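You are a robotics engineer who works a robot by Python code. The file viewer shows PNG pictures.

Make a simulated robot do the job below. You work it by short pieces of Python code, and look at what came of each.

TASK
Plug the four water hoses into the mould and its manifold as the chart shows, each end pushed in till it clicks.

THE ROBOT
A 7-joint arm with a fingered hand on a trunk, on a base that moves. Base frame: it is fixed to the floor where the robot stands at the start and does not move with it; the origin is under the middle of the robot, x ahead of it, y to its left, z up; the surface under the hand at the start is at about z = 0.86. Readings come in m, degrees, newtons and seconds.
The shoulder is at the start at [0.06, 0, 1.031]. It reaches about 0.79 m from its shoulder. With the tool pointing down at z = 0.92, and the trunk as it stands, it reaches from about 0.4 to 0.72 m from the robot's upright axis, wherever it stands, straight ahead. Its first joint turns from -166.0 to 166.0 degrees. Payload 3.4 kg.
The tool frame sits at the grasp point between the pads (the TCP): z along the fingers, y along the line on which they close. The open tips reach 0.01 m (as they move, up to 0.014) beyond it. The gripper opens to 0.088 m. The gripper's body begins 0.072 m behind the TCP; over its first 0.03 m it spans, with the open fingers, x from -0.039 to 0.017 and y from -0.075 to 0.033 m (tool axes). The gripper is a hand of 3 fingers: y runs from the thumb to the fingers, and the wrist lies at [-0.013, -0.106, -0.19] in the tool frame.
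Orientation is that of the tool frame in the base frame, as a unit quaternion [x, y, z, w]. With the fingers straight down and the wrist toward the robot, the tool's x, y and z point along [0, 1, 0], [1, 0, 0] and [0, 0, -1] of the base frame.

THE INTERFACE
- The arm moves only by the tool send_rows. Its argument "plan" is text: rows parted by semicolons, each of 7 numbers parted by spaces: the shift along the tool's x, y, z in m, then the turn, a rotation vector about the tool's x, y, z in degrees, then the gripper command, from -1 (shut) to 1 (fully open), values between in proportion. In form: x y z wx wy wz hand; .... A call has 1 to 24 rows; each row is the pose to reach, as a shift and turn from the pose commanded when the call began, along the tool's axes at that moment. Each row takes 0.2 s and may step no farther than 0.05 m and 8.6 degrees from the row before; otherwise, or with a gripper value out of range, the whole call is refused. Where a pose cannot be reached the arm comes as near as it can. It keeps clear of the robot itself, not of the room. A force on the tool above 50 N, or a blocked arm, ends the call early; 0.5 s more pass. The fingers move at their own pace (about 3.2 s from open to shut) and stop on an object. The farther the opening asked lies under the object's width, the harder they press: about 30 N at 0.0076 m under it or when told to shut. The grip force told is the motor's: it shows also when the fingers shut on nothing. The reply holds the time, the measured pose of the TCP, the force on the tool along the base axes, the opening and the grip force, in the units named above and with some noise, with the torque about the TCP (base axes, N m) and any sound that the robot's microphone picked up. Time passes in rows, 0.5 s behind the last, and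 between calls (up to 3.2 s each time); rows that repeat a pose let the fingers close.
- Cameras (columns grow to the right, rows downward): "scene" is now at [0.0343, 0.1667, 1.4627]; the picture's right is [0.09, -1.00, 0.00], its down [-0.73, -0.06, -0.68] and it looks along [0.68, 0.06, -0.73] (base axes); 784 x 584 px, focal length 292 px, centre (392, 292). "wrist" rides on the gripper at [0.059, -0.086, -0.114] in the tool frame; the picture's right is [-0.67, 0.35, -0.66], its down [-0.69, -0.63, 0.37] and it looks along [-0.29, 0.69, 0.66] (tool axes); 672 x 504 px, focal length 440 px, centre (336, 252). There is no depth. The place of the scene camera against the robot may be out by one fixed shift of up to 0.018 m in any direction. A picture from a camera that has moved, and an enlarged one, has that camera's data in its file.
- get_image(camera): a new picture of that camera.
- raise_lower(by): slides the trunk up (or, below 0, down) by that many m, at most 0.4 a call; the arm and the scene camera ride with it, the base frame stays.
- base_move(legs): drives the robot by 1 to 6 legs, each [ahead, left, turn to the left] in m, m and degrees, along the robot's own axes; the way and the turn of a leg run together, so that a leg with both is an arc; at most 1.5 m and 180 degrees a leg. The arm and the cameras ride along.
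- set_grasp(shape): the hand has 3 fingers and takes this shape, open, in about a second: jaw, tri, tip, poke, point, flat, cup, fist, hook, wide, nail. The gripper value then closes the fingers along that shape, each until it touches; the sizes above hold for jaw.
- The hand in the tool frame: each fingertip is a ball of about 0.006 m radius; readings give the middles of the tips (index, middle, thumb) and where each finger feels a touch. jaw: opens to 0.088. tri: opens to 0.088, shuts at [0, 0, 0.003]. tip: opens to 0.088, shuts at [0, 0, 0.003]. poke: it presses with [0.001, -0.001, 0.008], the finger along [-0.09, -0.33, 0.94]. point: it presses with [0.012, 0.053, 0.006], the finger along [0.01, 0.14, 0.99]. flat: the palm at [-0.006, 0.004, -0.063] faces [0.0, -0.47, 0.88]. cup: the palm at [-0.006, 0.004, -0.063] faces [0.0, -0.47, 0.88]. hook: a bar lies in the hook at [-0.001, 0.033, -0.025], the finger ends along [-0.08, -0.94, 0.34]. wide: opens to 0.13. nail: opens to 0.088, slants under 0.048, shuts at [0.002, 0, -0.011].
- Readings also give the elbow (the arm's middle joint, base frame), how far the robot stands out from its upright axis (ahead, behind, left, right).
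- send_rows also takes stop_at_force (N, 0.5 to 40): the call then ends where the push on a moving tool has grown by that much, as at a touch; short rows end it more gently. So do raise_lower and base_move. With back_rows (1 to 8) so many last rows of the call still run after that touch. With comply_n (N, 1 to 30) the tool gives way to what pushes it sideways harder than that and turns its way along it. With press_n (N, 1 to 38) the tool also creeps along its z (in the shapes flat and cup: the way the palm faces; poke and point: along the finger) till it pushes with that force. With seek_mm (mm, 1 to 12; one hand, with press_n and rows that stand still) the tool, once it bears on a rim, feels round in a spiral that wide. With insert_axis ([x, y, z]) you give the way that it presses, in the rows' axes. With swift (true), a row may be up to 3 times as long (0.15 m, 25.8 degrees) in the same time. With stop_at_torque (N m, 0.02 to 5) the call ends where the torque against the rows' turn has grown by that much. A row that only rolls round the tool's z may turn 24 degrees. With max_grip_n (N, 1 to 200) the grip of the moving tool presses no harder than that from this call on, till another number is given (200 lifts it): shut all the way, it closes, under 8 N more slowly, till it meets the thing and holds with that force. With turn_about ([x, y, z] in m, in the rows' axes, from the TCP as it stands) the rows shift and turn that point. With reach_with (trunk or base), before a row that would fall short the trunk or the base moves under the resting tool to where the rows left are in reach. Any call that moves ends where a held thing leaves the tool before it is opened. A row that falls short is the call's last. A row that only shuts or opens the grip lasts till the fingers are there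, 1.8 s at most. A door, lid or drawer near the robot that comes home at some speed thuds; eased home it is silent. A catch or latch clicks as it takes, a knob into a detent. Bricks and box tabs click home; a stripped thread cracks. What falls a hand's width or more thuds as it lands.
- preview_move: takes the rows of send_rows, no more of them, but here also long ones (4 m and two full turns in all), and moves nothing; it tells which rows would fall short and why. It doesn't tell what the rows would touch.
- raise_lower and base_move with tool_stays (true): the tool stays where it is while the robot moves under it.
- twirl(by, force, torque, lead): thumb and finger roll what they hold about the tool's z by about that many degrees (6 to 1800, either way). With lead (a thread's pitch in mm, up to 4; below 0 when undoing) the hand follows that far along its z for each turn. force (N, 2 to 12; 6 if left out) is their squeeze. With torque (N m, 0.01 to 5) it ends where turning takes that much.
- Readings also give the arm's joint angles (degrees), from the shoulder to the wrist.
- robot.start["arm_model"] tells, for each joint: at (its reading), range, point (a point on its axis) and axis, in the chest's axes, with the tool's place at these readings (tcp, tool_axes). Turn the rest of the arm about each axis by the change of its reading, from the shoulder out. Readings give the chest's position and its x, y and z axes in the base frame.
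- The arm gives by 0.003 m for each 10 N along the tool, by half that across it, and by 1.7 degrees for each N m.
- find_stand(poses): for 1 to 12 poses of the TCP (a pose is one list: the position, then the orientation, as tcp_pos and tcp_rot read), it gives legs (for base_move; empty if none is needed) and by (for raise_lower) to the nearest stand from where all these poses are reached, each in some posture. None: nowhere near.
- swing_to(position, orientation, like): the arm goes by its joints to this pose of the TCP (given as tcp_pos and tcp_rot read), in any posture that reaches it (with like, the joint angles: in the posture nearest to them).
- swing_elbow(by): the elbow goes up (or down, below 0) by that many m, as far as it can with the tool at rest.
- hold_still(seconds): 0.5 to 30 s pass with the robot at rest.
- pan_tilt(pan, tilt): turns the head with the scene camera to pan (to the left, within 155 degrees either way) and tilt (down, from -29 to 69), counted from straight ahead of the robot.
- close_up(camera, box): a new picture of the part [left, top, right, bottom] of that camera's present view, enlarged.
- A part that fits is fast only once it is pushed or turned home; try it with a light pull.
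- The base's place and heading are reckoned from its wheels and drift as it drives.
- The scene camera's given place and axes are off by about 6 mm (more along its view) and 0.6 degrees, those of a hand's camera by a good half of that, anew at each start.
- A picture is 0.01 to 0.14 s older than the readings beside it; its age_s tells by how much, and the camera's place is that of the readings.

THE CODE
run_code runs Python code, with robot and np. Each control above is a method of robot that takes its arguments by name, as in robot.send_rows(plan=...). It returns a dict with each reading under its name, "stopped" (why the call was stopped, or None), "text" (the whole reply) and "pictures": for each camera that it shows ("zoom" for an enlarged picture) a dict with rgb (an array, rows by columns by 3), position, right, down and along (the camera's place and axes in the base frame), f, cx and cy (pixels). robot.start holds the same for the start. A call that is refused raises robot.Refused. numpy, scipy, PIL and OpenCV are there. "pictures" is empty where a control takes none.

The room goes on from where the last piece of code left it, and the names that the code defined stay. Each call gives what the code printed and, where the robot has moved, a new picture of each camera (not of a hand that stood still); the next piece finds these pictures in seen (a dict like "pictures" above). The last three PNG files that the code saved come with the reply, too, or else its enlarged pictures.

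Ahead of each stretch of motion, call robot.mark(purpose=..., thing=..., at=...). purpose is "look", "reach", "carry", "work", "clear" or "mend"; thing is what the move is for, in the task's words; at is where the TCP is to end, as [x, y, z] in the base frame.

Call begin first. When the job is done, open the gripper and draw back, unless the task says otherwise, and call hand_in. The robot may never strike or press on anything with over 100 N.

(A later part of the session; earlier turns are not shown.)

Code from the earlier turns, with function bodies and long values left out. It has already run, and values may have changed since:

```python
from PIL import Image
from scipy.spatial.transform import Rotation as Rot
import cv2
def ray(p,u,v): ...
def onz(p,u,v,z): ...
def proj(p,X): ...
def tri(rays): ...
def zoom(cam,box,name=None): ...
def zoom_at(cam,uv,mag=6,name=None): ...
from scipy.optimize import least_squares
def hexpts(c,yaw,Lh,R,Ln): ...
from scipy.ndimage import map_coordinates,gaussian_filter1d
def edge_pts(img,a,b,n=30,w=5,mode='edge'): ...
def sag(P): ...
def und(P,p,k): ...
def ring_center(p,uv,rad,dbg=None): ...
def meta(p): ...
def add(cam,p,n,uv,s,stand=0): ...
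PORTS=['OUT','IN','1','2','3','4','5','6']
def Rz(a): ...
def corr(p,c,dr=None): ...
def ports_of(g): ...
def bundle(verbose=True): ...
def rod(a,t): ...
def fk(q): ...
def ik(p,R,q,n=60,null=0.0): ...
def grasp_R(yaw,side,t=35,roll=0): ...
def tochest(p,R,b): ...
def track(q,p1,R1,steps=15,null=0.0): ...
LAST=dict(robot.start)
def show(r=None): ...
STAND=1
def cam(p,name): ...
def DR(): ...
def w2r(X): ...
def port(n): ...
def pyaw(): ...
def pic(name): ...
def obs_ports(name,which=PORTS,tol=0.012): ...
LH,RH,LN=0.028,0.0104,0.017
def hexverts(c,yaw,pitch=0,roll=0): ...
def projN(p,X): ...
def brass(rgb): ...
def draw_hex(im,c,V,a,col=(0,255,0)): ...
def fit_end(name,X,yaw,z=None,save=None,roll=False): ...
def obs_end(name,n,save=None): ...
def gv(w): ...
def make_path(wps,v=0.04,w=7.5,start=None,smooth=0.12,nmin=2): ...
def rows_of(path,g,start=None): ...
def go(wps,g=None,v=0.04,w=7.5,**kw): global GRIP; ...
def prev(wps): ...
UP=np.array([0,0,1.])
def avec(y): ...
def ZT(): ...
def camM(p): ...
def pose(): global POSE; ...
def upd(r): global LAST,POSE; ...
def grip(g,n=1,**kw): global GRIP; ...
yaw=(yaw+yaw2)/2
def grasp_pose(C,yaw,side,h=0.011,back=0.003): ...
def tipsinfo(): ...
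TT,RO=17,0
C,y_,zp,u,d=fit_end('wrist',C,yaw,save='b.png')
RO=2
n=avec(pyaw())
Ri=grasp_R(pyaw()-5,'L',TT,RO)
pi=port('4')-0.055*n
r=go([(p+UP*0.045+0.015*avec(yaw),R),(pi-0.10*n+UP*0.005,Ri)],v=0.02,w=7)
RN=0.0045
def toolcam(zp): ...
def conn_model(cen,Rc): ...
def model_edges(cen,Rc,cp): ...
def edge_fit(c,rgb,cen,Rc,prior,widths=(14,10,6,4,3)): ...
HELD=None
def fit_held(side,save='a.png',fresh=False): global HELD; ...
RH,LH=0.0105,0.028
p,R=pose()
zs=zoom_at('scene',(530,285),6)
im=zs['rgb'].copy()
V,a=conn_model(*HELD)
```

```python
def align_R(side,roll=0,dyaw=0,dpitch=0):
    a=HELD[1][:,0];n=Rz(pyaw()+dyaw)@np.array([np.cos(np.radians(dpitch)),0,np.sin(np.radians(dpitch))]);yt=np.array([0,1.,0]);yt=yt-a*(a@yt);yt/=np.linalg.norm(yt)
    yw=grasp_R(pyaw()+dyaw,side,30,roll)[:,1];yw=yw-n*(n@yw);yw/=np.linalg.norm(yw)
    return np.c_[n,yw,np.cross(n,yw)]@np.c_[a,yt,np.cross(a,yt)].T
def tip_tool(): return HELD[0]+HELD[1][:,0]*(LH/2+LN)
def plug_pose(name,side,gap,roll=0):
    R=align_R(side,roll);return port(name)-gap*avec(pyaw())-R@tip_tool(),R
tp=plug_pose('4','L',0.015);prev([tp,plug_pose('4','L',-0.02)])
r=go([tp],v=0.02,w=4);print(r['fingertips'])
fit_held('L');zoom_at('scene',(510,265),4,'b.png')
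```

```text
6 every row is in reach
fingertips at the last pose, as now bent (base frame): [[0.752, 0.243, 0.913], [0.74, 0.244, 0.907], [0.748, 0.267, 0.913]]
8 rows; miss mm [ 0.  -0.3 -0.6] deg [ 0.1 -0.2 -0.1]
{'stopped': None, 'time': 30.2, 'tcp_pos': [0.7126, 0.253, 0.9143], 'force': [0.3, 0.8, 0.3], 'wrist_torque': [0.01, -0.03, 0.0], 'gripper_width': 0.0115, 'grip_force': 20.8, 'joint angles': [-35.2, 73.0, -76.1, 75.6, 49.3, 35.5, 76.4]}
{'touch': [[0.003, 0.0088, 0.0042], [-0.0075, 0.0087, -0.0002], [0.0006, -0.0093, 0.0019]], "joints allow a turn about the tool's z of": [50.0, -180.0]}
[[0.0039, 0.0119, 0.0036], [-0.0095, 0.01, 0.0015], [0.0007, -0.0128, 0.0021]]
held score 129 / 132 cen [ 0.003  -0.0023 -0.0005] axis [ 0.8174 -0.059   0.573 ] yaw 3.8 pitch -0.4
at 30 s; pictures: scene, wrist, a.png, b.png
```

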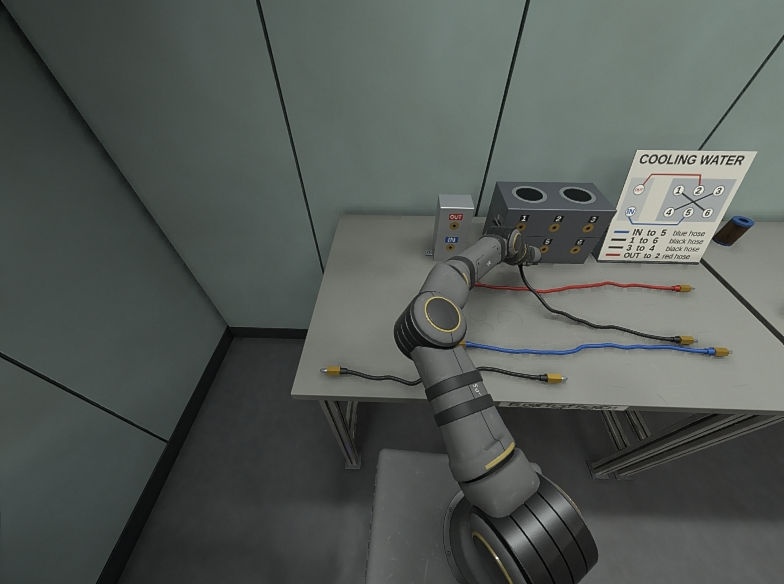

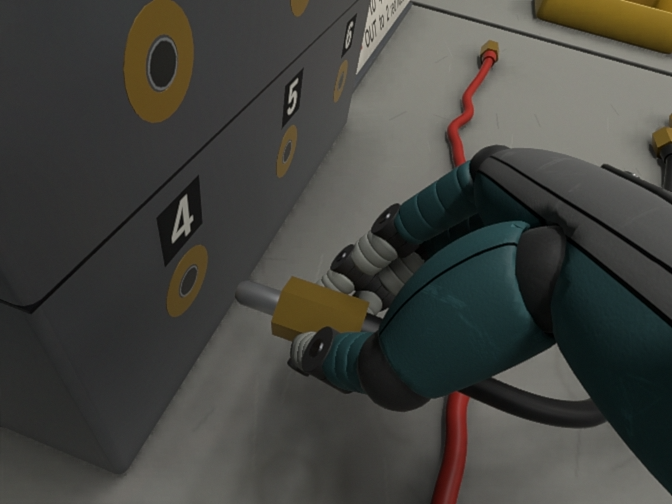

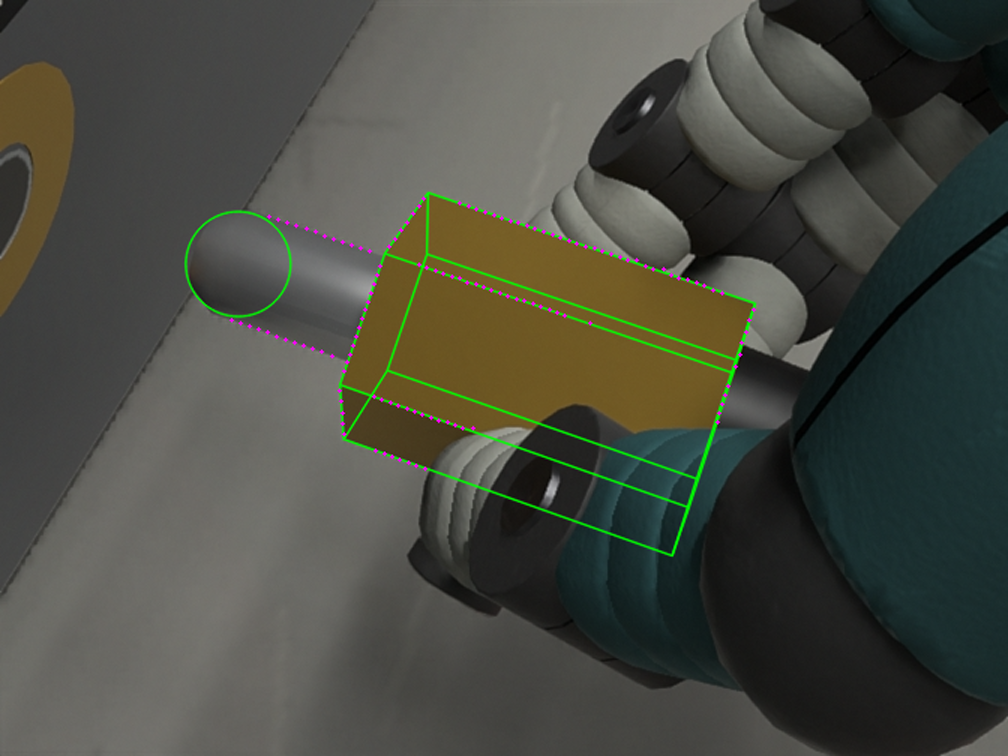

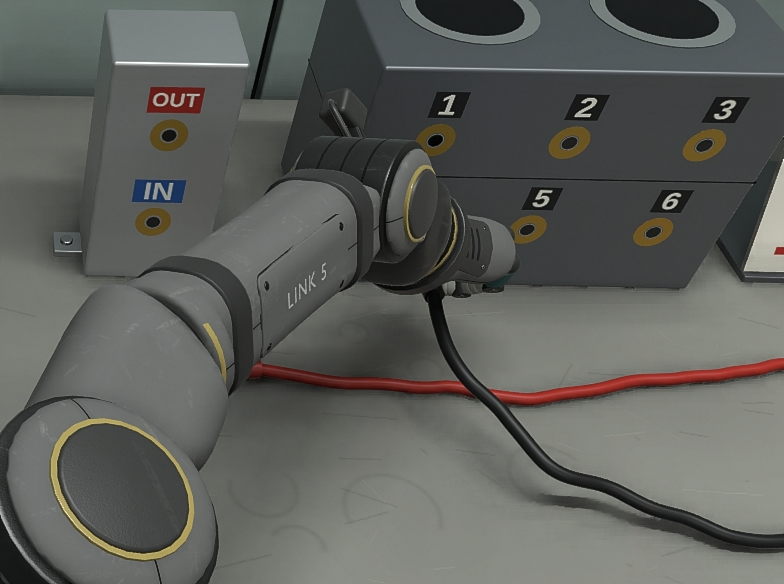

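```python
def circle3(X,r):
    t=Rz(pyaw())@[0,1,0];an=np.radians(np.arange(0,360,10));return X+r*(np.outer(np.cos(an),t)+np.outer(np.sin(an),UP))
def obs_ports(name,which=PORTS,tol=0.012,keep=True):
    p0=pic(name);H,W=p0['rgb'].shape[:2];out={}
    for n in which:
        X=port(n);c=cam(p0,name);d=(X-c['position'])@c['along']
        if d<0.03: continue
        U=projN(c,circle3(X,0.013));uv=proj(c,X)
        if U.min()<1 or U[:,0].max()>W-1 or U[:,1].max()>H-1: continue
        rad0=np.linalg.norm(U-uv,axis=1).max();z=zoom_at(name,uv,min(6,max(1.5,90/rad0)));c=cam(z,name);u=proj(c,X)
        e=cv2.fitEllipse(projN(c,circle3(X,0.013)).astype(np.float32));rad=max(e[1])/2
        r=ring_center(z,u,rad*1.1)
        if r is None: continue
        m=r[0]-(np.array(e[0])-u);err=np.linalg.norm(m-u)*d/z['f'];sz=(max(r[1])/max(e[1]),min(r[1])/min(e[1]))
        ok=r[2]<0.8 and err<tol and 0.9<sz[0]<1.12 and 0.85<sz[1]<1.2
        print(name,n,'err %.1f mm res %.2f size %.2f %.2f'%(err*1e3,r[2],*sz),ok)
        if ok:
            out[n]=(z,m)
            if keep: add(name,z,n,m,max(0.6,0.0003*z['f']/d),STAND)
    return out
o=obs_ports('wrist');s=bundle();o=obs_ports('wrist',keep=False)
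fit_held('L')
def offs(name,save='b.png'):
    p,R=pose();Q=Rz(pyaw());tip=p+R@tip_tool();a=R@HELD[1][:,0];e=Q.T@(tip-port(name));print('tip - port (in, left, up) mm',(e*1e3).round(1),'axis',(Q.T@a))
    z=zoom_at('wrist',proj(cam(pic('wrist'),'wrist'),(port(name)+p)/2),2.5);c=cam(z,'wrist');im=z['rgb'].copy()
    for X,rr,col in ((port(name),0.013,(0,255,255)),(port(name),0.005,(0,255,255)),(tip-e[0]*Q[:,0],RN,(255,0,0))):
        cv2.polylines(im,[(projN(c,circle3(X,rr))*16-8).astype(np.int32)],True,col,1,cv2.LINE_AA,4)
    Image.fromarray(im).save(save);return e
offs('4')
```

```text
wrist 4 err 3.0 mm res 0.43 size 1.01 1.05 True
wrist 5 err 2.5 mm res 0.53 size 1.01 1.06 True
wrist 6 err 2.2 mm res 0.72 size 1.04 1.17 True
rms 0.72 max 3.3
scene [ 0.0202  0.0136 -0.0041 -0.0044 -0.0088 -0.0058] [0.0016 0.0013 0.0006 0.0015 0.0018 0.0019]
wrist [-0.0016  0.0035  0.0021 -0.0008 -0.001   0.0012] [0.0004 0.0008 0.0005 0.0014 0.0014 0.0018]
g [0.7601 0.1675 0.0606 0.0896 0.9158 0.9908 0.7435 0.436  0.9162 0.991  0.8618] 
  [0.0012 0.0004 0.0028 0.0001 0.0006 0.0006 0.0019 0.0005 0.0008 0.0007 0.0006]
{1: array([-0.0056, -0.0038, -0.0005]), 0: array([0., 0., 0.])}
wrist 4 err 0.2 mm res 0.42 size 0.99 1.01 True
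wrist 5 err 0.3 mm res 0.54 size 1.00 1.02 True
wrist 6 err 0.4 mm res 0.71 size 1.03 1.14 True
held score 128 / 130 cen [ 0.0035 -0.      0.0004] axis [ 0.8166 -0.0605  0.5741] yaw 3.9 pitch -0.5
tip - port (in, left, up) mm [-15.6  -4.5  -1.6] axis [ 0.9999  0.0073 -0.009 ]
at 30 s; pictures: a.png, b.png
```

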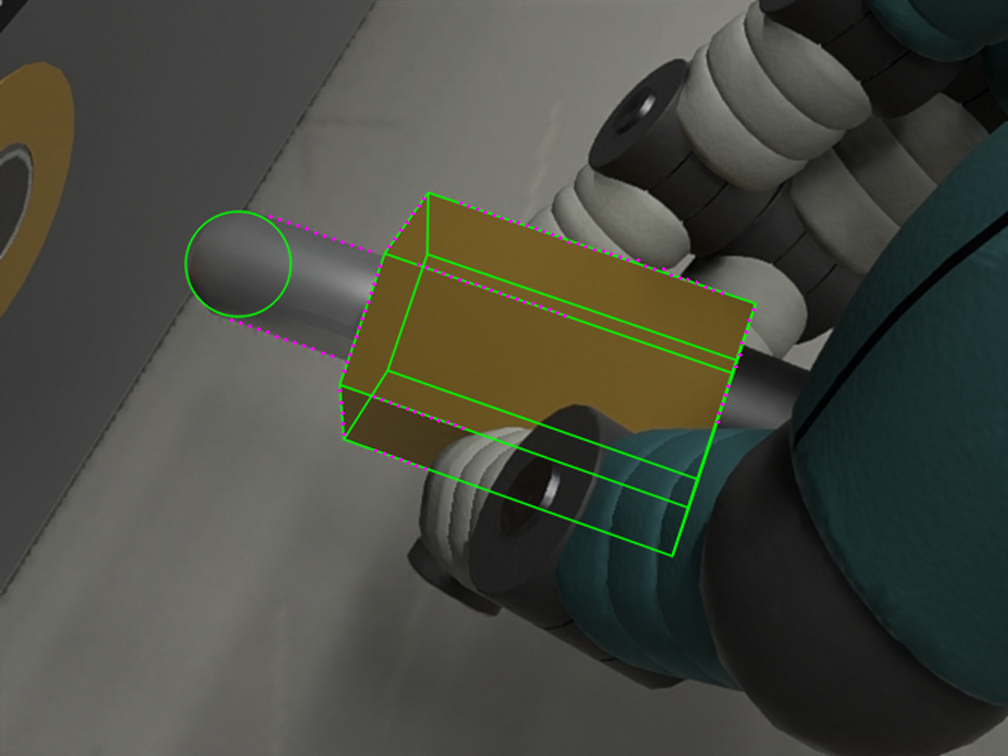

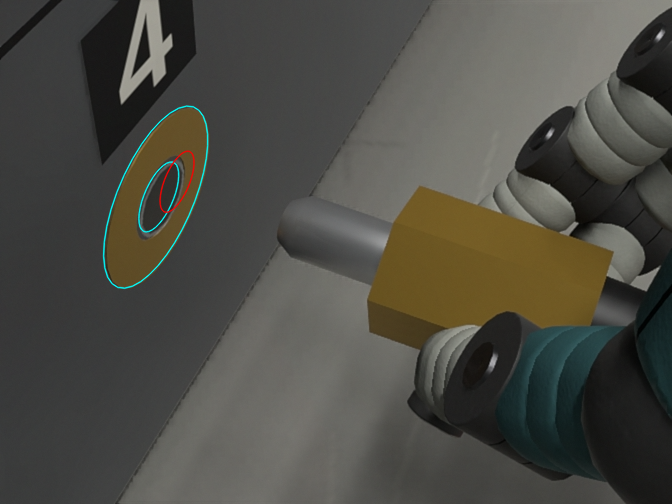

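```python
tp=plug_pose('4','L',0.004);robot.mark(purpose='work',thing='push black hose end into port 4',at=plug_pose('4','L',-0.017)[0].tolist())
r=go([tp],v=0.008,w=3);fit_held('L');e=offs('4')
if np.hypot(e[1],e[2])<0.0015:
    r=go([plug_pose('4','L',0.001),plug_pose('4','L',-0.020)],v=0.003,w=3,stop_at_force=9);print(r['text'])
    fit_held('L');e=offs('4')
```

```text
4 rows; miss mm [ 0.7 -0.7 -0.7] deg [ 0.1  0.1 -0. ]
{'stopped': None, 'time': 31.5, 'tcp_pos': [0.7223, 0.2565, 0.9139], 'force': [0.1, -0.2, -0.7], 'wrist_torque': [0.01, -0.01, -0.01], 'gripper_width': 0.0119, 'grip_force': 21.0, 'joint angles': [-34.1, 74.8, -77.0, 71.7, 48.7, 37.4, 79.7]}
{'touch': [[0.0029, 0.0078, 0.0038], [-0.0076, 0.0085, 0.0], [0.0001, -0.0094, 0.001]], "joints allow a turn about the tool's z of": [40.0, -170.0]}
held score 146 / 148 cen [ 0.0026 -0.0002  0.0003] axis [ 0.8033 -0.1377  0.5795] yaw 7.9 pitch -0.8
tip - port (in, left, up) mm [-4.3  1.9 -1.6] axis [ 0.9969  0.0769 -0.0138]
at 31 s; pictures: scene, wrist, a.png, b.png
```

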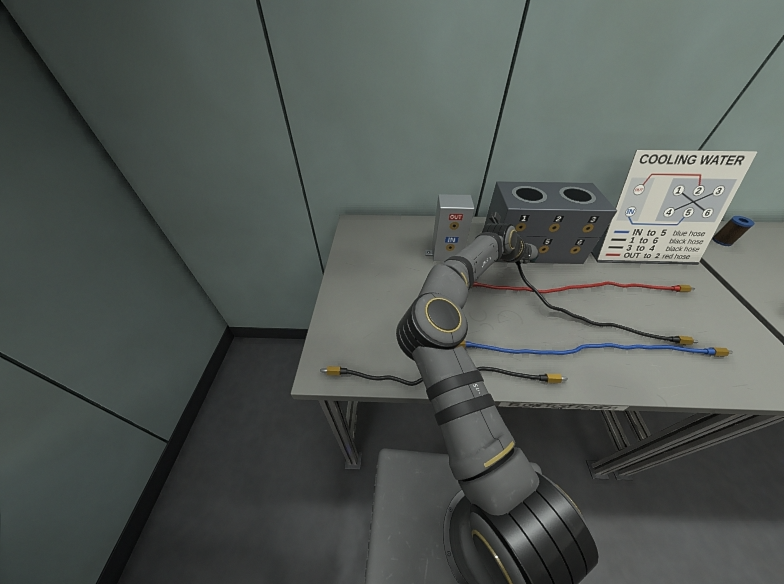

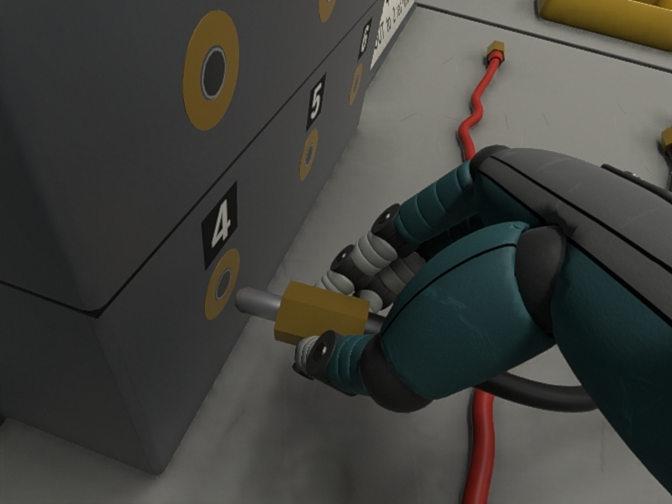

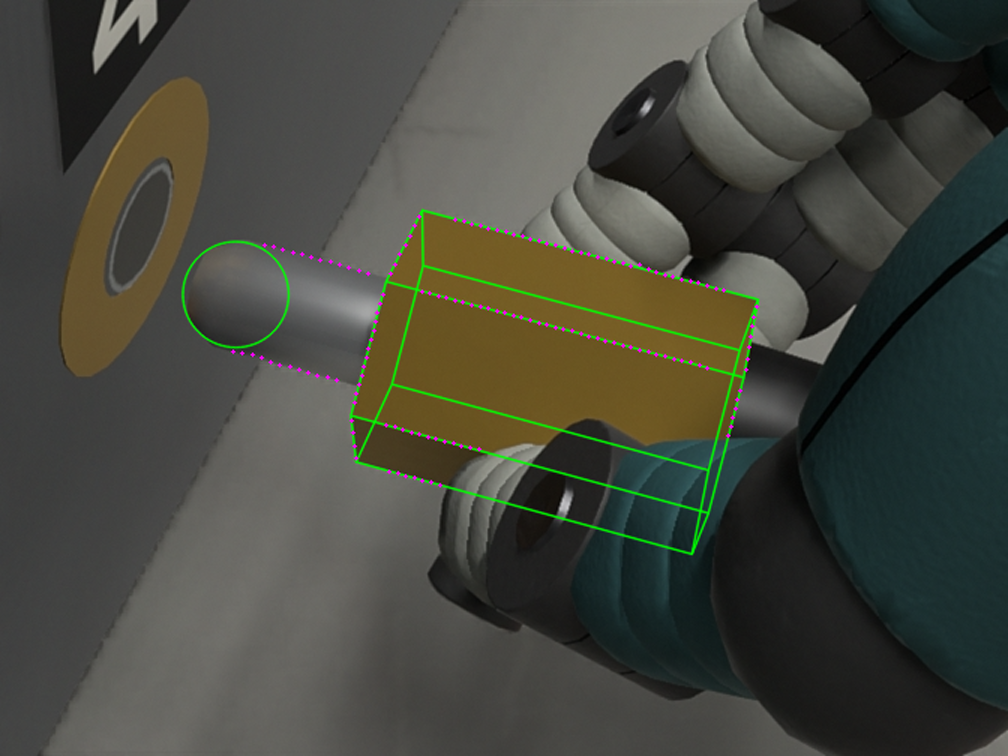

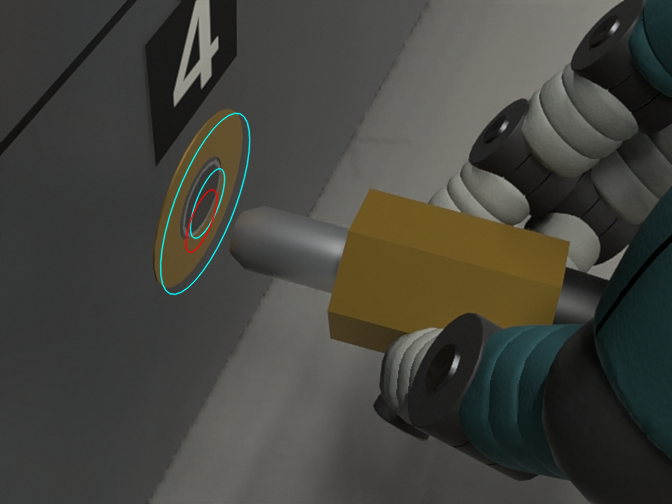

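```python
import io,contextlib
LOC=np.zeros(3)
def local_fix(which=PORTS):
    global LOC
    with contextlib.redirect_stdout(io.StringIO()): o=obs_ports('wrist',which,keep=False,tol=0.006)
    def f(x):
        r=[x/0.0012]
        for n,(z,m) in o.items():
            c=cam(z,'wrist');d=(port(n)-c['position'])@c['along'];r.append((proj(c,port(n)+x)-m)*d/z['f']/(0.0015*d))
        return np.concatenate(r)
    s=least_squares(f,np.zeros(3),x_scale=.001);LOC=s.x;print('local',list(o),(LOC*1e3).round(1),'res',s.fun[3:].round(1));return o
def plug_pose(name,side,gap,roll=0,R=None):
    R=align_R(side,roll) if R is None else R
    return port(name)+LOC-gap*avec(pyaw())-R@tip_tool(),R
def offs(name,save='b.png'):
    p,R=pose();Q=Rz(pyaw());tip=p+R@tip_tool();a=R@HELD[1][:,0];X0=port(name)+LOC;e=Q.T@(tip-X0);print('tip - port (in, left, up) mm',(e*1e3).round(1),'axis',(Q.T@a))
    z=zoom_at('wrist',proj(cam(pic('wrist'),'wrist'),(X0+p)/2),2.5);c=cam(z,'wrist');im=z['rgb'].copy()
    for X,rr,col in ((X0,0.013,(0,255,255)),(X0,0.005,(0,255,255)),(tip-e[0]*a,RN,(255,0,0))):
        cv2.polylines(im,[(projN(c,circle3(X,rr))*16-8).astype(np.int32)],True,col,1,cv2.LINE_AA,4)
    Image.fromarray(im).save(save);return e
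obs_ports('wrist',keep=False)
local_fix();e=offs('4','c.png')
```

```text
wrist 1 err 1.0 mm res 0.43 size 0.98 1.00 True
wrist 4 err 1.3 mm res 0.50 size 0.99 1.04 True
wrist 5 err 1.6 mm res 0.63 size 1.00 1.06 True
wrist 6 err 1.9 mm res 0.78 size 1.03 1.20 True
local ['1', '4', '5', '6'] [ 1.9 -1.3 -1.2] res [-0.3 -0.8  0.1  0.3  0.4  0.8  0.7  1. ]
tip - port (in, left, up) mm [-6.1  3.3 -0.4] axis [ 0.9969  0.0769 -0.0138]
at 31 s; pictures: c.png
```

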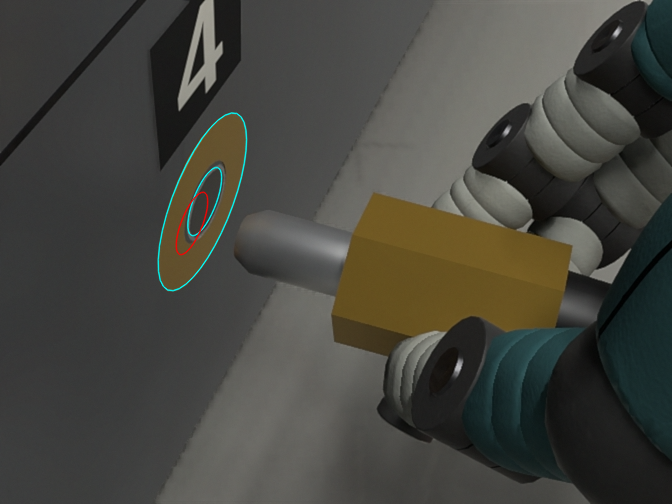

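```python
r=go([plug_pose('4','L',0.003),plug_pose('4','L',-0.020)],v=0.003,w=2.5,stop_at_force=9);print(r['text'])
local_fix(['1','5','2','6']);fit_held('L');e=offs('4')
```

```text
12 rows; miss mm [-9.6 -2.3  0.6] deg [-0.3  0.2  0.1]
{'stopped': "stopped in row 11: the force on the tool changed by as much as was asked; the commanded pose now lies on the row's line, as far along as the tool got", 'time': 34.2, 'tcp_pos': [0.7398, 0.2557, 0.9143], 'force': [-3.5, -0.8, -1.5], 'wrist_torque': [0.01, -0.02, 0.0], 'gripper_width': 0.0111, 'grip_force': 30.3, 'joint angles': [-29.8, 79.6, -80.1, 61.0, 46.3, 44.2, 90.2]}
{'touch': [[0.0039, 0.0091, 0.0039], [-0.0081, 0.0085, 0.0009], [-0.0011, -0.009, 0.0013]], "joints allow a turn about the tool's z of": [30.0, -170.0], 'stopped in row 11': "the force on the tool changed by as much as was asked; the commanded pose now lies on the row's line, as far along as the tool got"}
time: 34.2
tcp_pos: [0.7398, 0.2557, 0.9143]
tcp_rot: [0.952, -0.036, 0.304, 0.014]
force: [-3.5, -0.8, -1.5]
wrist_torque: [0.01, -0.02, 0.0]
gripper_width: 0.0111
grip_force: 30.3
shape: jaw
fingertips: [[0.0051, 0.0105, 0.0031], [-0.0091, 0.0106, 0.0026], [-0.0027, -0.0118, 0.0018]]
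touch: [[0.0039, 0.0091, 0.0039], [-0.0081, 0.0085, 0.0009], [-0.0011, -0.009, 0.0013]]
joint angles: [-29.8, 79.6, -80.1, 61.0, 46.3, 44.2, 90.2]
elbow: [0.3424, 0.4975, 1.0723]
joints allow a turn about the tool's z of: [30.0, -170.0]
trunk travel left (down, up): [-0.504, 0.086]
robot x, y, heading: [0.0458, 0.3989, -0.2]
stands out: [0.713, 0.245, 0.249, 0.249]
chest position: [0.0424, 0.4006, 1.0306]
chest axes: [[1.0, -0.0006, 0.0002], [0.0006, 1.0, -0.0005], [-0.0002, 0.0005, 1.0]]
head pan, tilt: [4.9, 47.3]
stopped in row 11: the force on the tool changed by as much as was asked; the commanded pose now lies on the row's line, as far along as the tool got
local ['1'] [ 0.2 -0.   0.2] res [0. 0.]
held score 129 / 133 cen [ 0.0025 -0.0004 -0.0001] axis [ 0.7924 -0.1859  0.581 ] yaw 6.4 pitch -0.7
tip - port (in, left, up) mm [11.5 -1.4 -0.9] axis [ 0.9987  0.0498 -0.0122]
at 34 s; pictures: scene, wrist, a.png, b.png
```

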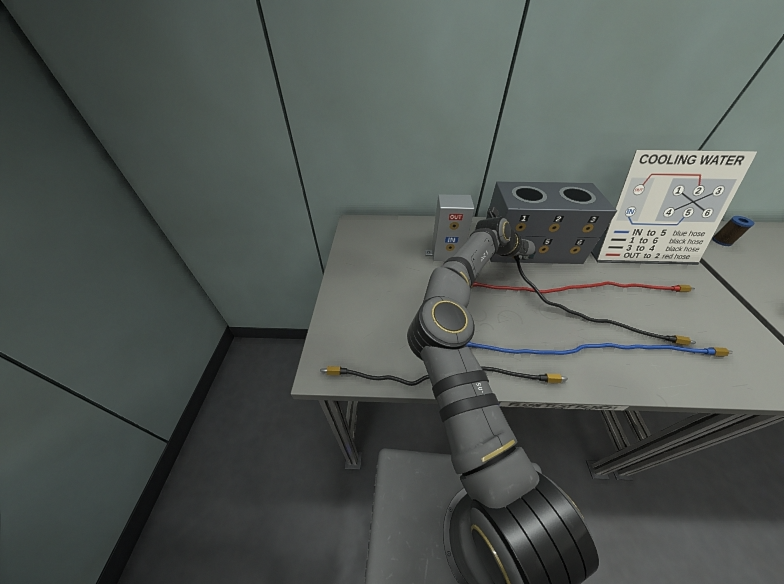

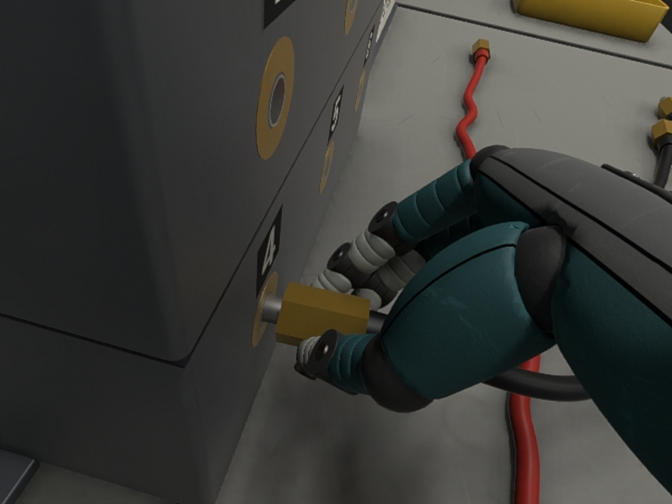

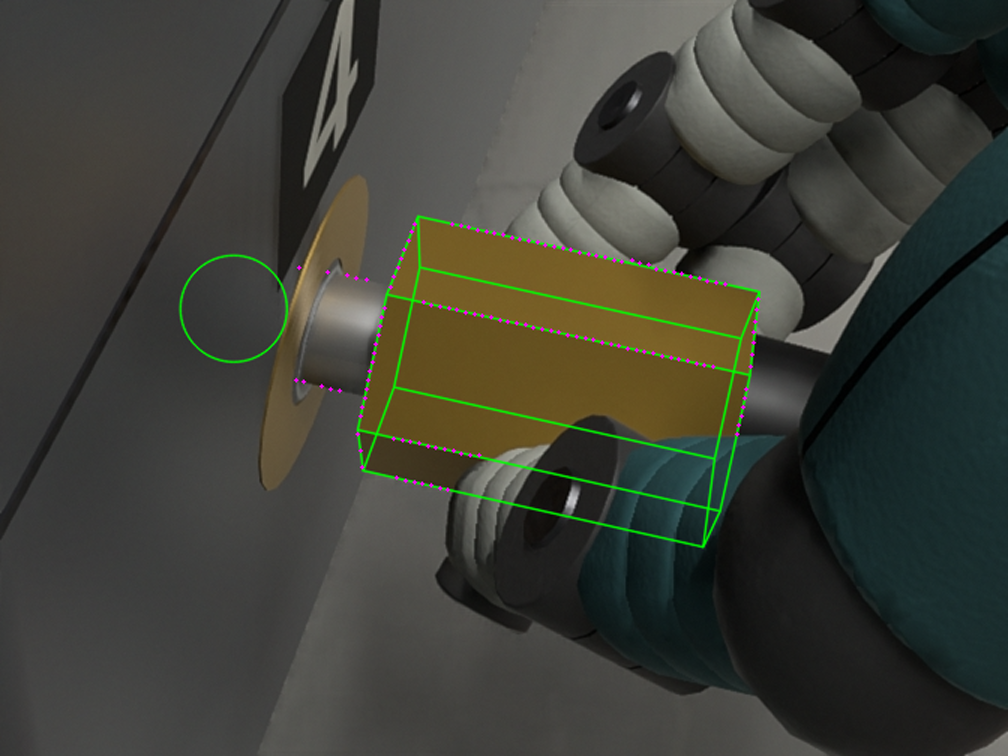

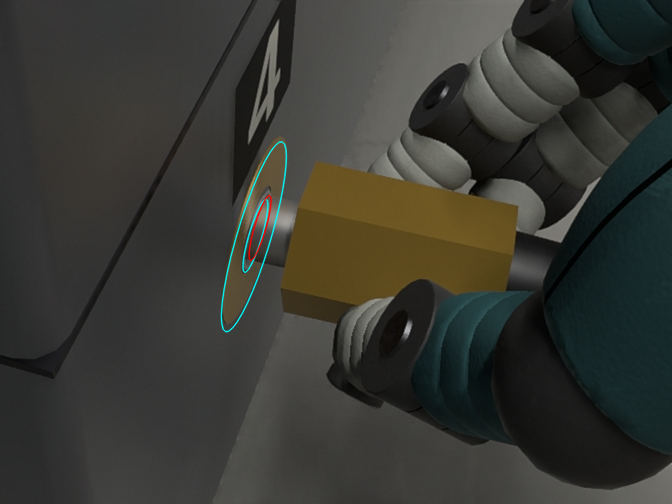

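```python
p,R=pose();n=avec(pyaw())
r=go([(p+0.013*n,R)],v=0.003,stop_at_force=24);print(r['text'])
local_fix(['1']);fit_held('L');e=offs('4')
```

```text
7 rows; miss mm [-5.6  0.8  1.2] deg [ 0.1  0.  -0.5]
{'stopped': None, 'time': 36.2, 'tcp_pos': [0.7475, 0.2571, 0.9161], 'force': [-17.5, -0.8, -2.3], 'wrist_torque': [0.04, -0.02, -0.14], 'gripper_width': 0.0106, 'grip_force': 30.1, 'joint angles': [-27.1, 80.7, -80.6, 55.5, 45.6, 46.8, 92.9]}
{'touch': [[0.0035, 0.0094, 0.0035], [-0.008, 0.0095, 0.0014], [-0.0059, -0.0074, 0.0007]], "joints allow a turn about the tool's z of": [20.0, -160.0]}
time: 36.2
tcp_pos: [0.7475, 0.2571, 0.9161]
tcp_rot: [0.952, -0.04, 0.304, 0.016]
force: [-17.5, -0.8, -2.3]
wrist_torque: [0.04, -0.02, -0.14]
gripper_width: 0.0106
grip_force: 30.1
shape: jaw
fingertips: [[0.0045, 0.0103, 0.0028], [-0.0087, 0.0117, 0.0026], [-0.0061, -0.0108, 0.0015]]
touch: [[0.0035, 0.0094, 0.0035], [-0.008, 0.0095, 0.0014], [-0.0059, -0.0074, 0.0007]]
joint angles: [-27.1, 80.7, -80.6, 55.5, 45.6, 46.8, 92.9]
elbow: [0.3454, 0.4876, 1.0652]
joints allow a turn about the tool's z of: [20.0, -160.0]
trunk travel left (down, up): [-0.504, 0.086]
robot x, y, heading: [0.0457, 0.3989, -0.2]
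stands out: [0.719, 0.245, 0.249, 0.249]
chest position: [0.0407, 0.3988, 1.0307]
chest axes: [[1.0, -0.0007, 0.0018], [0.0007, 1.0, -0.0006], [-0.0018, 0.0006, 1.0]]
head pan, tilt: [4.9, 47.3]
local ['1'] [0.5 0.1 0.1] res [0.1 0. ]
held score 92 / 107 cen [ 0.0013 -0.0003  0.0003] axis [ 0.7882 -0.1915  0.5848] yaw 6.2 pitch -1.0
tip - port (in, left, up) mm [18.  -0.3 -0.8] axis [ 0.9987  0.0471 -0.018 ]
at 36 s; pictures: scene, wrist, a.png, b.png
```

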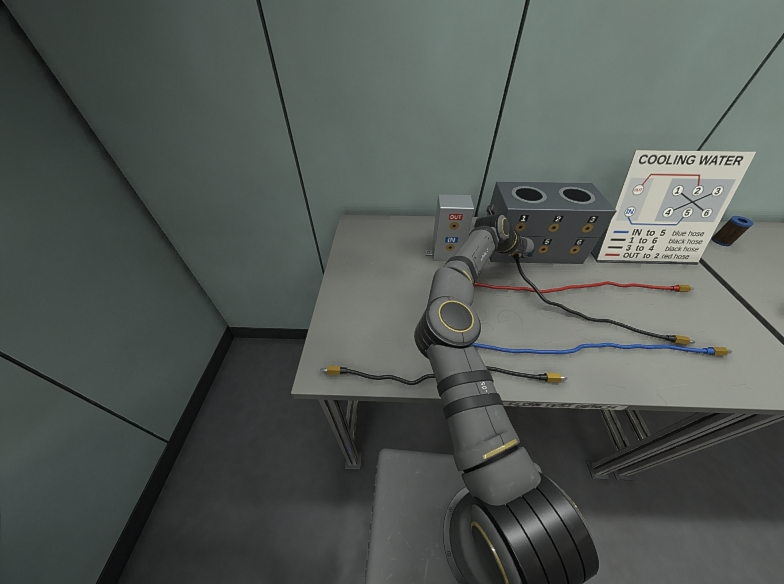

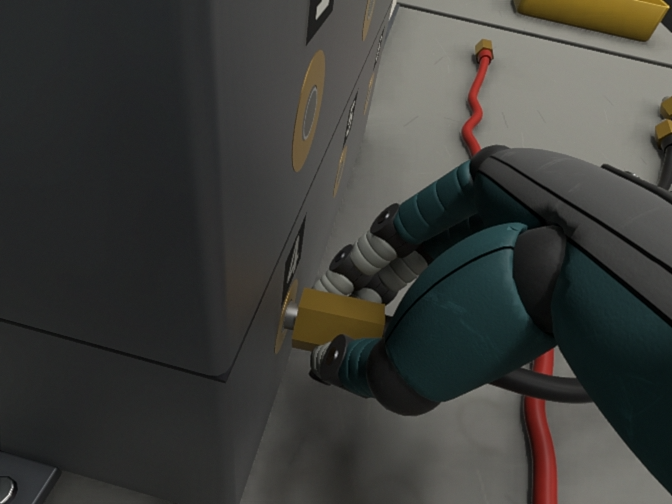

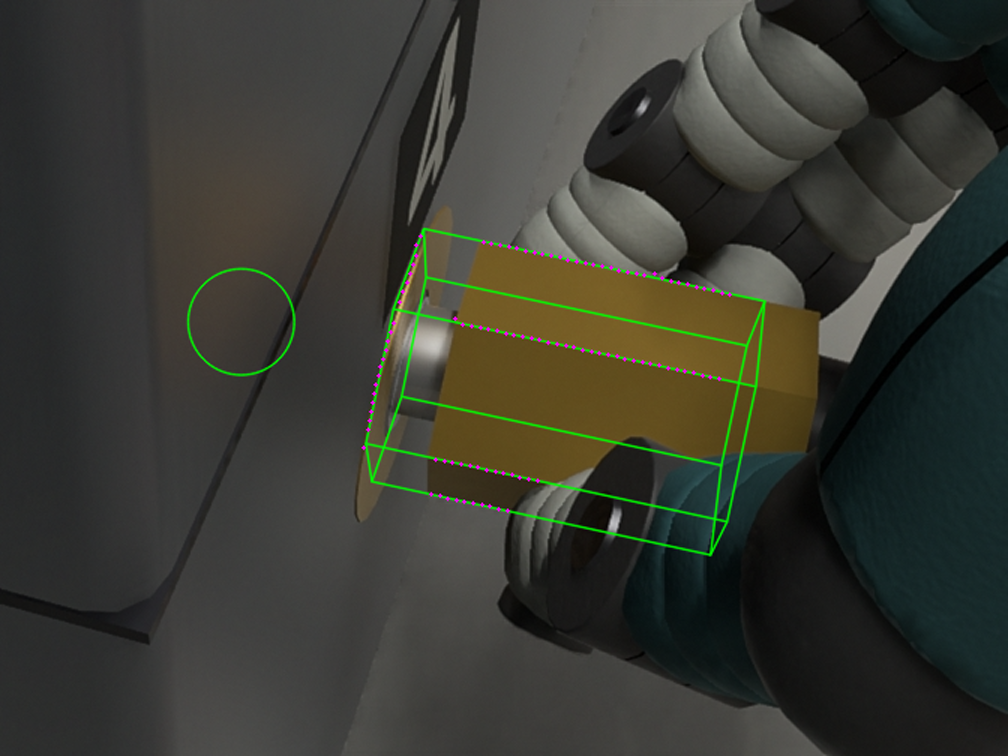

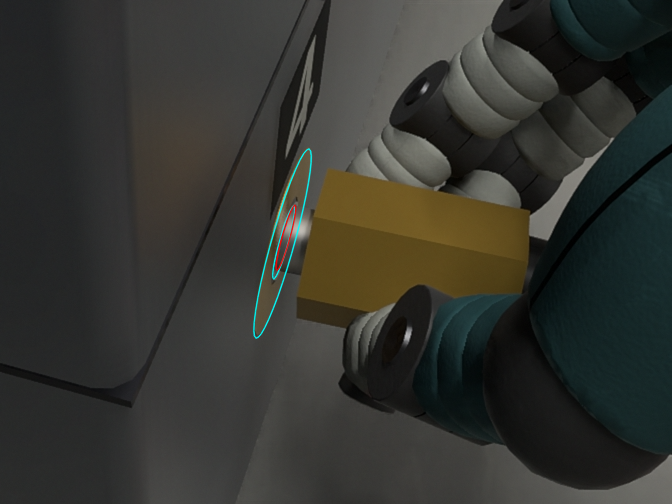

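```python
def wrench(name):
    p,R=pose();Q=Rz(pyaw());F=np.array(LAST.get('mean force',LAST['force']));M=np.array(LAST['wrist_torque'])+np.cross(p-(port(name)+0.006*Q[:,0]),F)
    print('on plug: F',(-Q.T@F).round(1),'M about socket',(-Q.T@M).round(3))
wrench('4')
p,R=pose();Q=Rz(-3.5);X0=port('4')+0.006*n
p2=X0+Q@(p-X0)+[0,0.0003,-0.0007]+0.001*n
r=upd(robot.send_rows(plan=rows_of([((p+p2)/2,Rz(-1.75)@R)]+[(p2,Q@R)]*3,-1)));print(r['text']);wrench('4')
z=zoom_at('wrist',(310,320),3,'a.png')
```

```text
on plug: F [17.5 -0.3  2.3] M about socket [-0.043  0.056  0.179]
time: 37.1
tcp_pos: [0.7498, 0.2575, 0.9153]
tcp_rot: [0.949, -0.069, 0.305, 0.023]
force: [-16.1, -2.7, -1.0]
mean force: [-16.7, -3.22, -0.39]
wrist_torque: [0.01, 0.0, -0.13]
gripper_width: 0.0107
grip_force: 30.0
shape: jaw
fingertips: [[0.0036, 0.0111, 0.0047], [-0.01, 0.0129, 0.0029], [-0.0075, -0.0099, -0.0001]]
touch: [[0.0028, 0.0088, 0.0035], [-0.0091, 0.0105, 0.0015], [-0.007, -0.0068, 0.0004]]
joint angles: [-25.7, 82.3, -82.3, 51.1, 44.2, 51.1, 98.8]
elbow: [0.3498, 0.4795, 1.06]
joints allow a turn about the tool's z of: [10.0, -170.0]
trunk travel left (down, up): [-0.504, 0.086]
robot x, y, heading: [0.0457, 0.3989, -0.3]
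stands out: [0.719, 0.245, 0.249, 0.249]
chest position: [0.0408, 0.3984, 1.0307]
chest axes: [[1.0, -0.0009, 0.0018], [0.0009, 1.0, -0.0002], [-0.0018, 0.0002, 1.0]]
head pan, tilt: [4.9, 47.3]
on plug: F [16.9  2.2  0.4] M about socket [-0.008 -0.014  0.12 ]
at 37 s; pictures: scene, wrist, a.png
```

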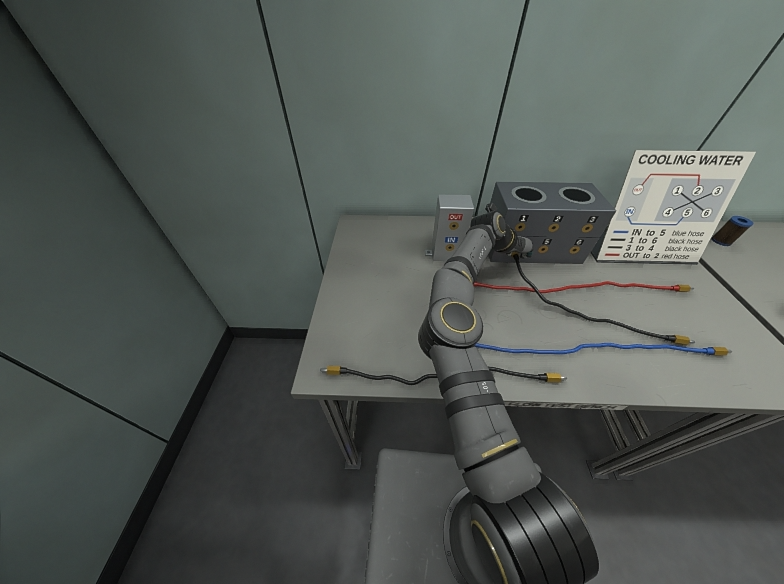

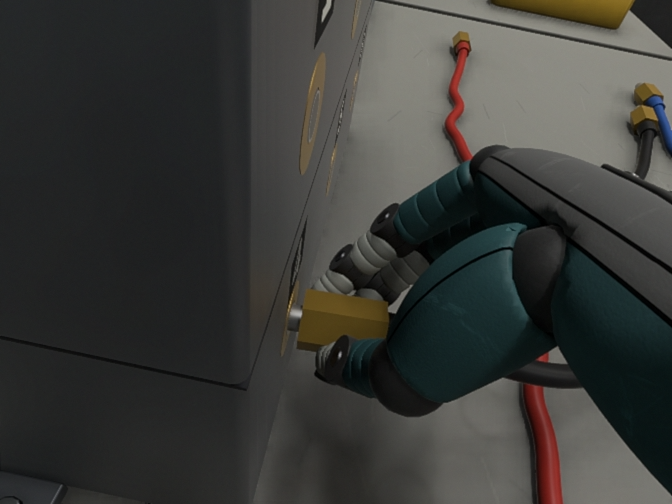

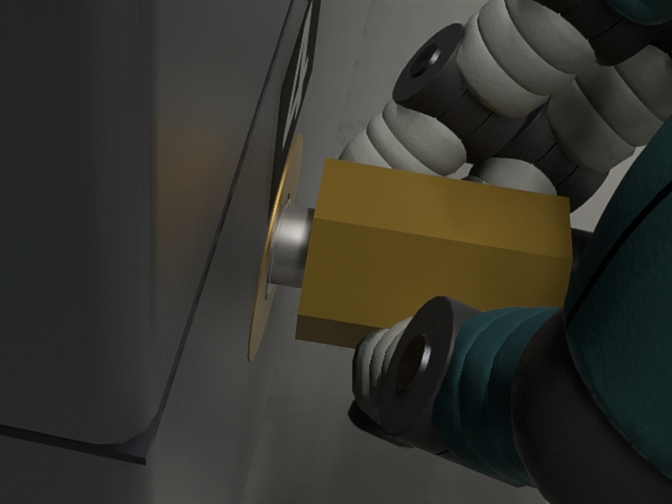

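```python
p,R=pose();p2=p+[0.0003,0.002,0]
r=upd(robot.send_rows(plan=rows_of([((p+p2)/2,R)]+[(p2,R)]*3,-1)));show();print(r['fingertips']);wrench('4')
z=zoom_at('wrist',(310,320),3,'a.png')
```

```text
{'stopped': None, 'time': 38.0, 'tcp_pos': [0.7498, 0.2577, 0.9153], 'force': [-15.9, -4.6, -0.8], 'wrist_torque': [0.03, -0.01, -0.1], 'gripper_width': 0.0107, 'grip_force': 29.9, 'joint angles': [-25.7, 82.3, -82.4, 51.0, 44.2, 51.2, 99.0]}
{'mean force': [-15.12, -4.53, -0.2], 'touch': [[0.0026, 0.0093, 0.0043], [-0.0093, 0.0105, 0.001], [-0.0076, -0.0066, -0.0005]], "joints allow a turn about the tool's z of": [10.0, -170.0]}
[[0.0036, 0.0111, 0.0047], [-0.01, 0.0129, 0.0029], [-0.0075, -0.0099, -0.0001]]
on plug: F [15.4  3.6  0.2] M about socket [-0.025 -0.004  0.058]
at 38 s; pictures: scene, wrist, a.png
```

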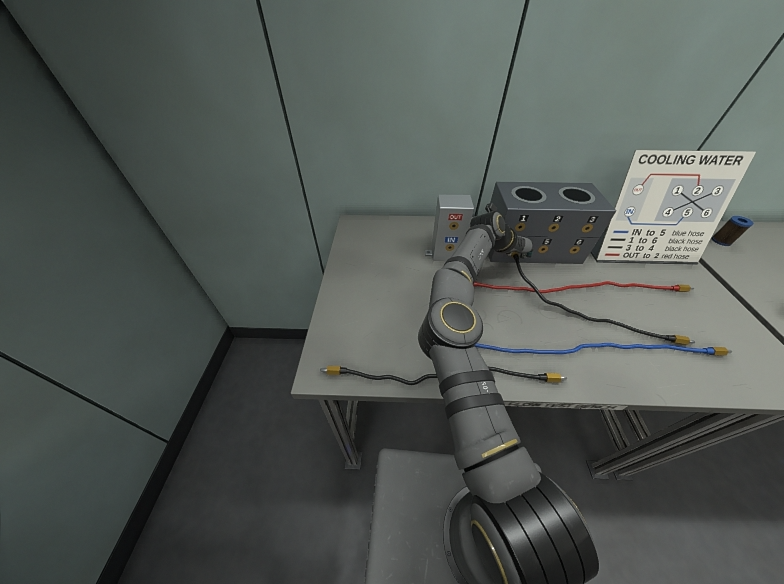

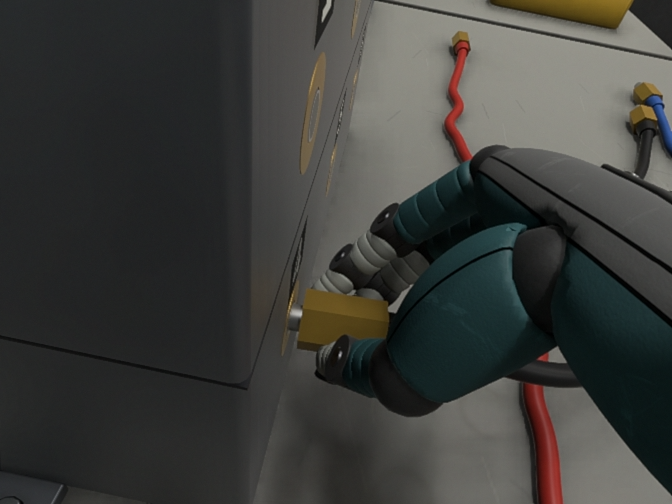

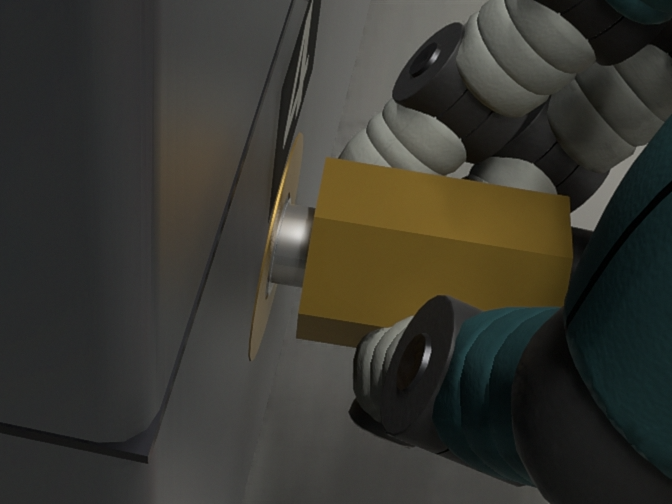

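```python
def push_pose(name,side,gap,t=25,dyaw=None,roll=None,behind=0.007):
    """pose with thumb and rear finger on the sleeve; gap = hex front to face"""
    dyaw=(17 if side=='L' else 10) if dyaw is None else dyaw;roll=(5 if side=='L' else 3) if roll is None else roll
    n=avec(pyaw());sg=1 if side=='L' else -1
    R=rod(n,-sg*np.radians(roll))@grasp_R(pyaw()+sg*dyaw,side,t)
    m=(np.array([0,-0.011,0.0028])+(np.array([-0.009,0.011,0.003]) if side=='L' else np.array([0.0048,0.011,0.0035])))/2
    return port(name)+LOC-n*(gap+LH+behind)-R@m,R
def clearance(p,R,tips,name,gap):
    Q=Rz(pyaw());return [(Q.T@(p+R@f-port(name)-LOC)*1e3).round(1).tolist() for f in tips]
LOC=np.array([0.0005,-0.0005,-0.0005])
p,R=pose();print('now',clearance(p,R,LAST['fingertips'],'4',0))
pp,Rp=push_pose('4','L',0.0058)
opn=[[0.0052,0.0216,0.004],[-0.0095,0.0215,0.0032],[-0.0004,-0.0222,0.0031]]
for a,b in make_path([(pp,Rp)],v=0.008,w=5): print(clearance(a,b,opn,'4',0))
prev([(pp,Rp),(pp+0.022*n,Rp)])
```

```text
now [[-10.2, -13.2, -2.5], [-22.4, -12.5, -9.0], [-17.4, 9.8, -5.1]]
[[-12.2, -23.5, -0.6], [-24.4, -21.2, -8.5], [-9.1, 20.5, -3.4]]
[[-13.4, -23.1, 0.0], [-25.9, -21.5, -7.6], [-12.5, 20.9, -3.2]]
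[[-15.4, -22.5, 0.9], [-28.2, -21.8, -6.3], [-17.7, 21.5, -2.9]]
[[-17.4, -21.7, 1.8], [-30.4, -22.0, -5.1], [-22.9, 21.9, -2.5]]
[[-19.4, -20.9, 2.6], [-32.5, -22.2, -3.9], [-28.1, 22.2, -2.1]]
[[-21.4, -19.9, 3.3], [-34.6, -22.2, -2.7], [-33.3, 22.4, -1.6]]
[[-23.5, -18.8, 4.0], [-36.7, -22.2, -1.6], [-38.5, 22.4, -1.0]]
[[-24.9, -18.0, 4.4], [-38.1, -22.0, -0.8], [-41.9, 22.4, -0.6]]
[[-25.6, -17.6, 4.7], [-38.7, -22.0, -0.5], [-43.7, 22.4, -0.4]]
7 every row is in reach
fingertips at the last pose, as now bent (base frame): [[0.761, 0.256, 0.918], [0.75, 0.249, 0.914], [0.742, 0.271, 0.915]]
at 38 s; pictures: scene, wrist
```

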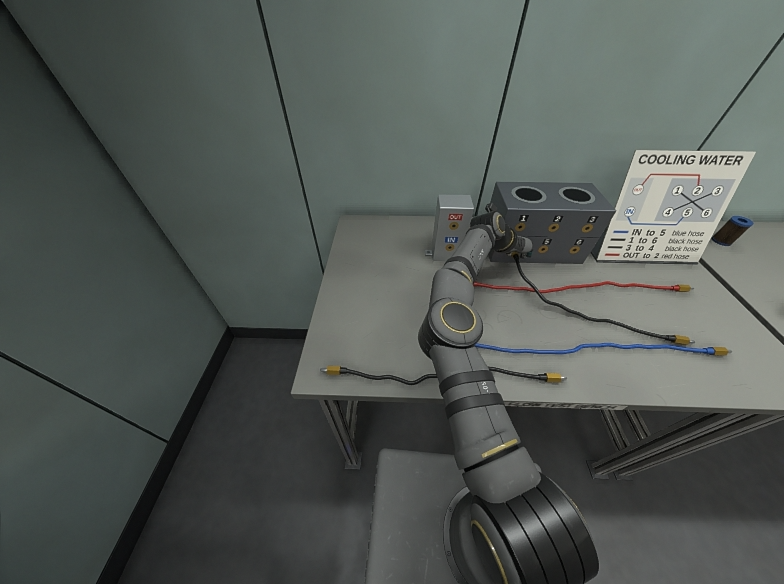

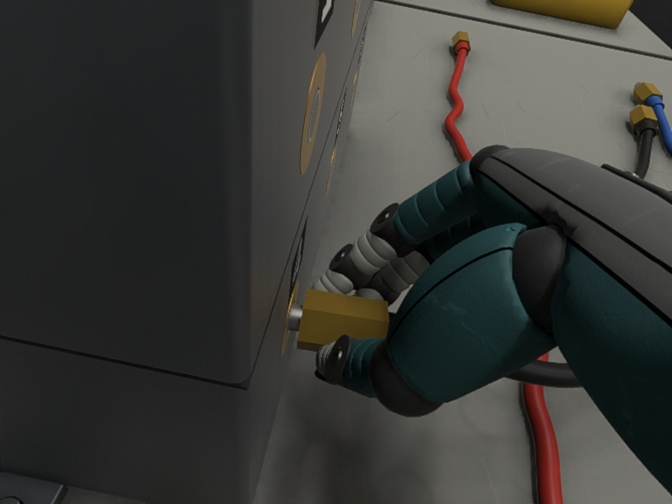

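```python
robot.mark(purpose='work',thing='push black hose end into port 4 from behind its shoulder',at=pp.tolist())
p,R=pose();off=np.array([0.0057,0.0023,-0.001])
path=[(p+off/2,R),(p,R),(p,R),(p,R)]+make_path([(pp,Rp)],v=0.008,w=5)
GRIP=gv(0.030)
r=upd(robot.send_rows(plan=rows_of(path,[-1]+[GRIP]*(len(path)-1),start=(p+off,R))));show()
p,R=pose();print((p-pp)*1e3,clearance(p,R,LAST['fingertips'],'4',0))
z=zoom_at('wrist',(290,310),2.6,'a.png');zoom_at('scene',(510,255),6,'b.png')
```

```text
{'stopped': None, 'time': 41.1, 'tcp_pos': [0.7249, 0.2613, 0.9214], 'force': [-0.5, 0.3, -0.2], 'wrist_torque': [-0.01, 0.03, -0.01], 'gripper_width': 0.0319, 'grip_force': 0.2, 'joint angles': [-28.9, 64.9, -66.3, 71.6, 44.9, 31.8, 50.2]}
{"joints allow a turn about the tool's z of": [40.0, -30.0]}
[ 1.6713  1.7273 -0.527 ] [[-24.5, -15.7, 5.6], [-36.8, -20.1, -0.7], [-42.7, 23.7, 0.2]]
at 41 s; pictures: scene, wrist, a.png, b.png
```

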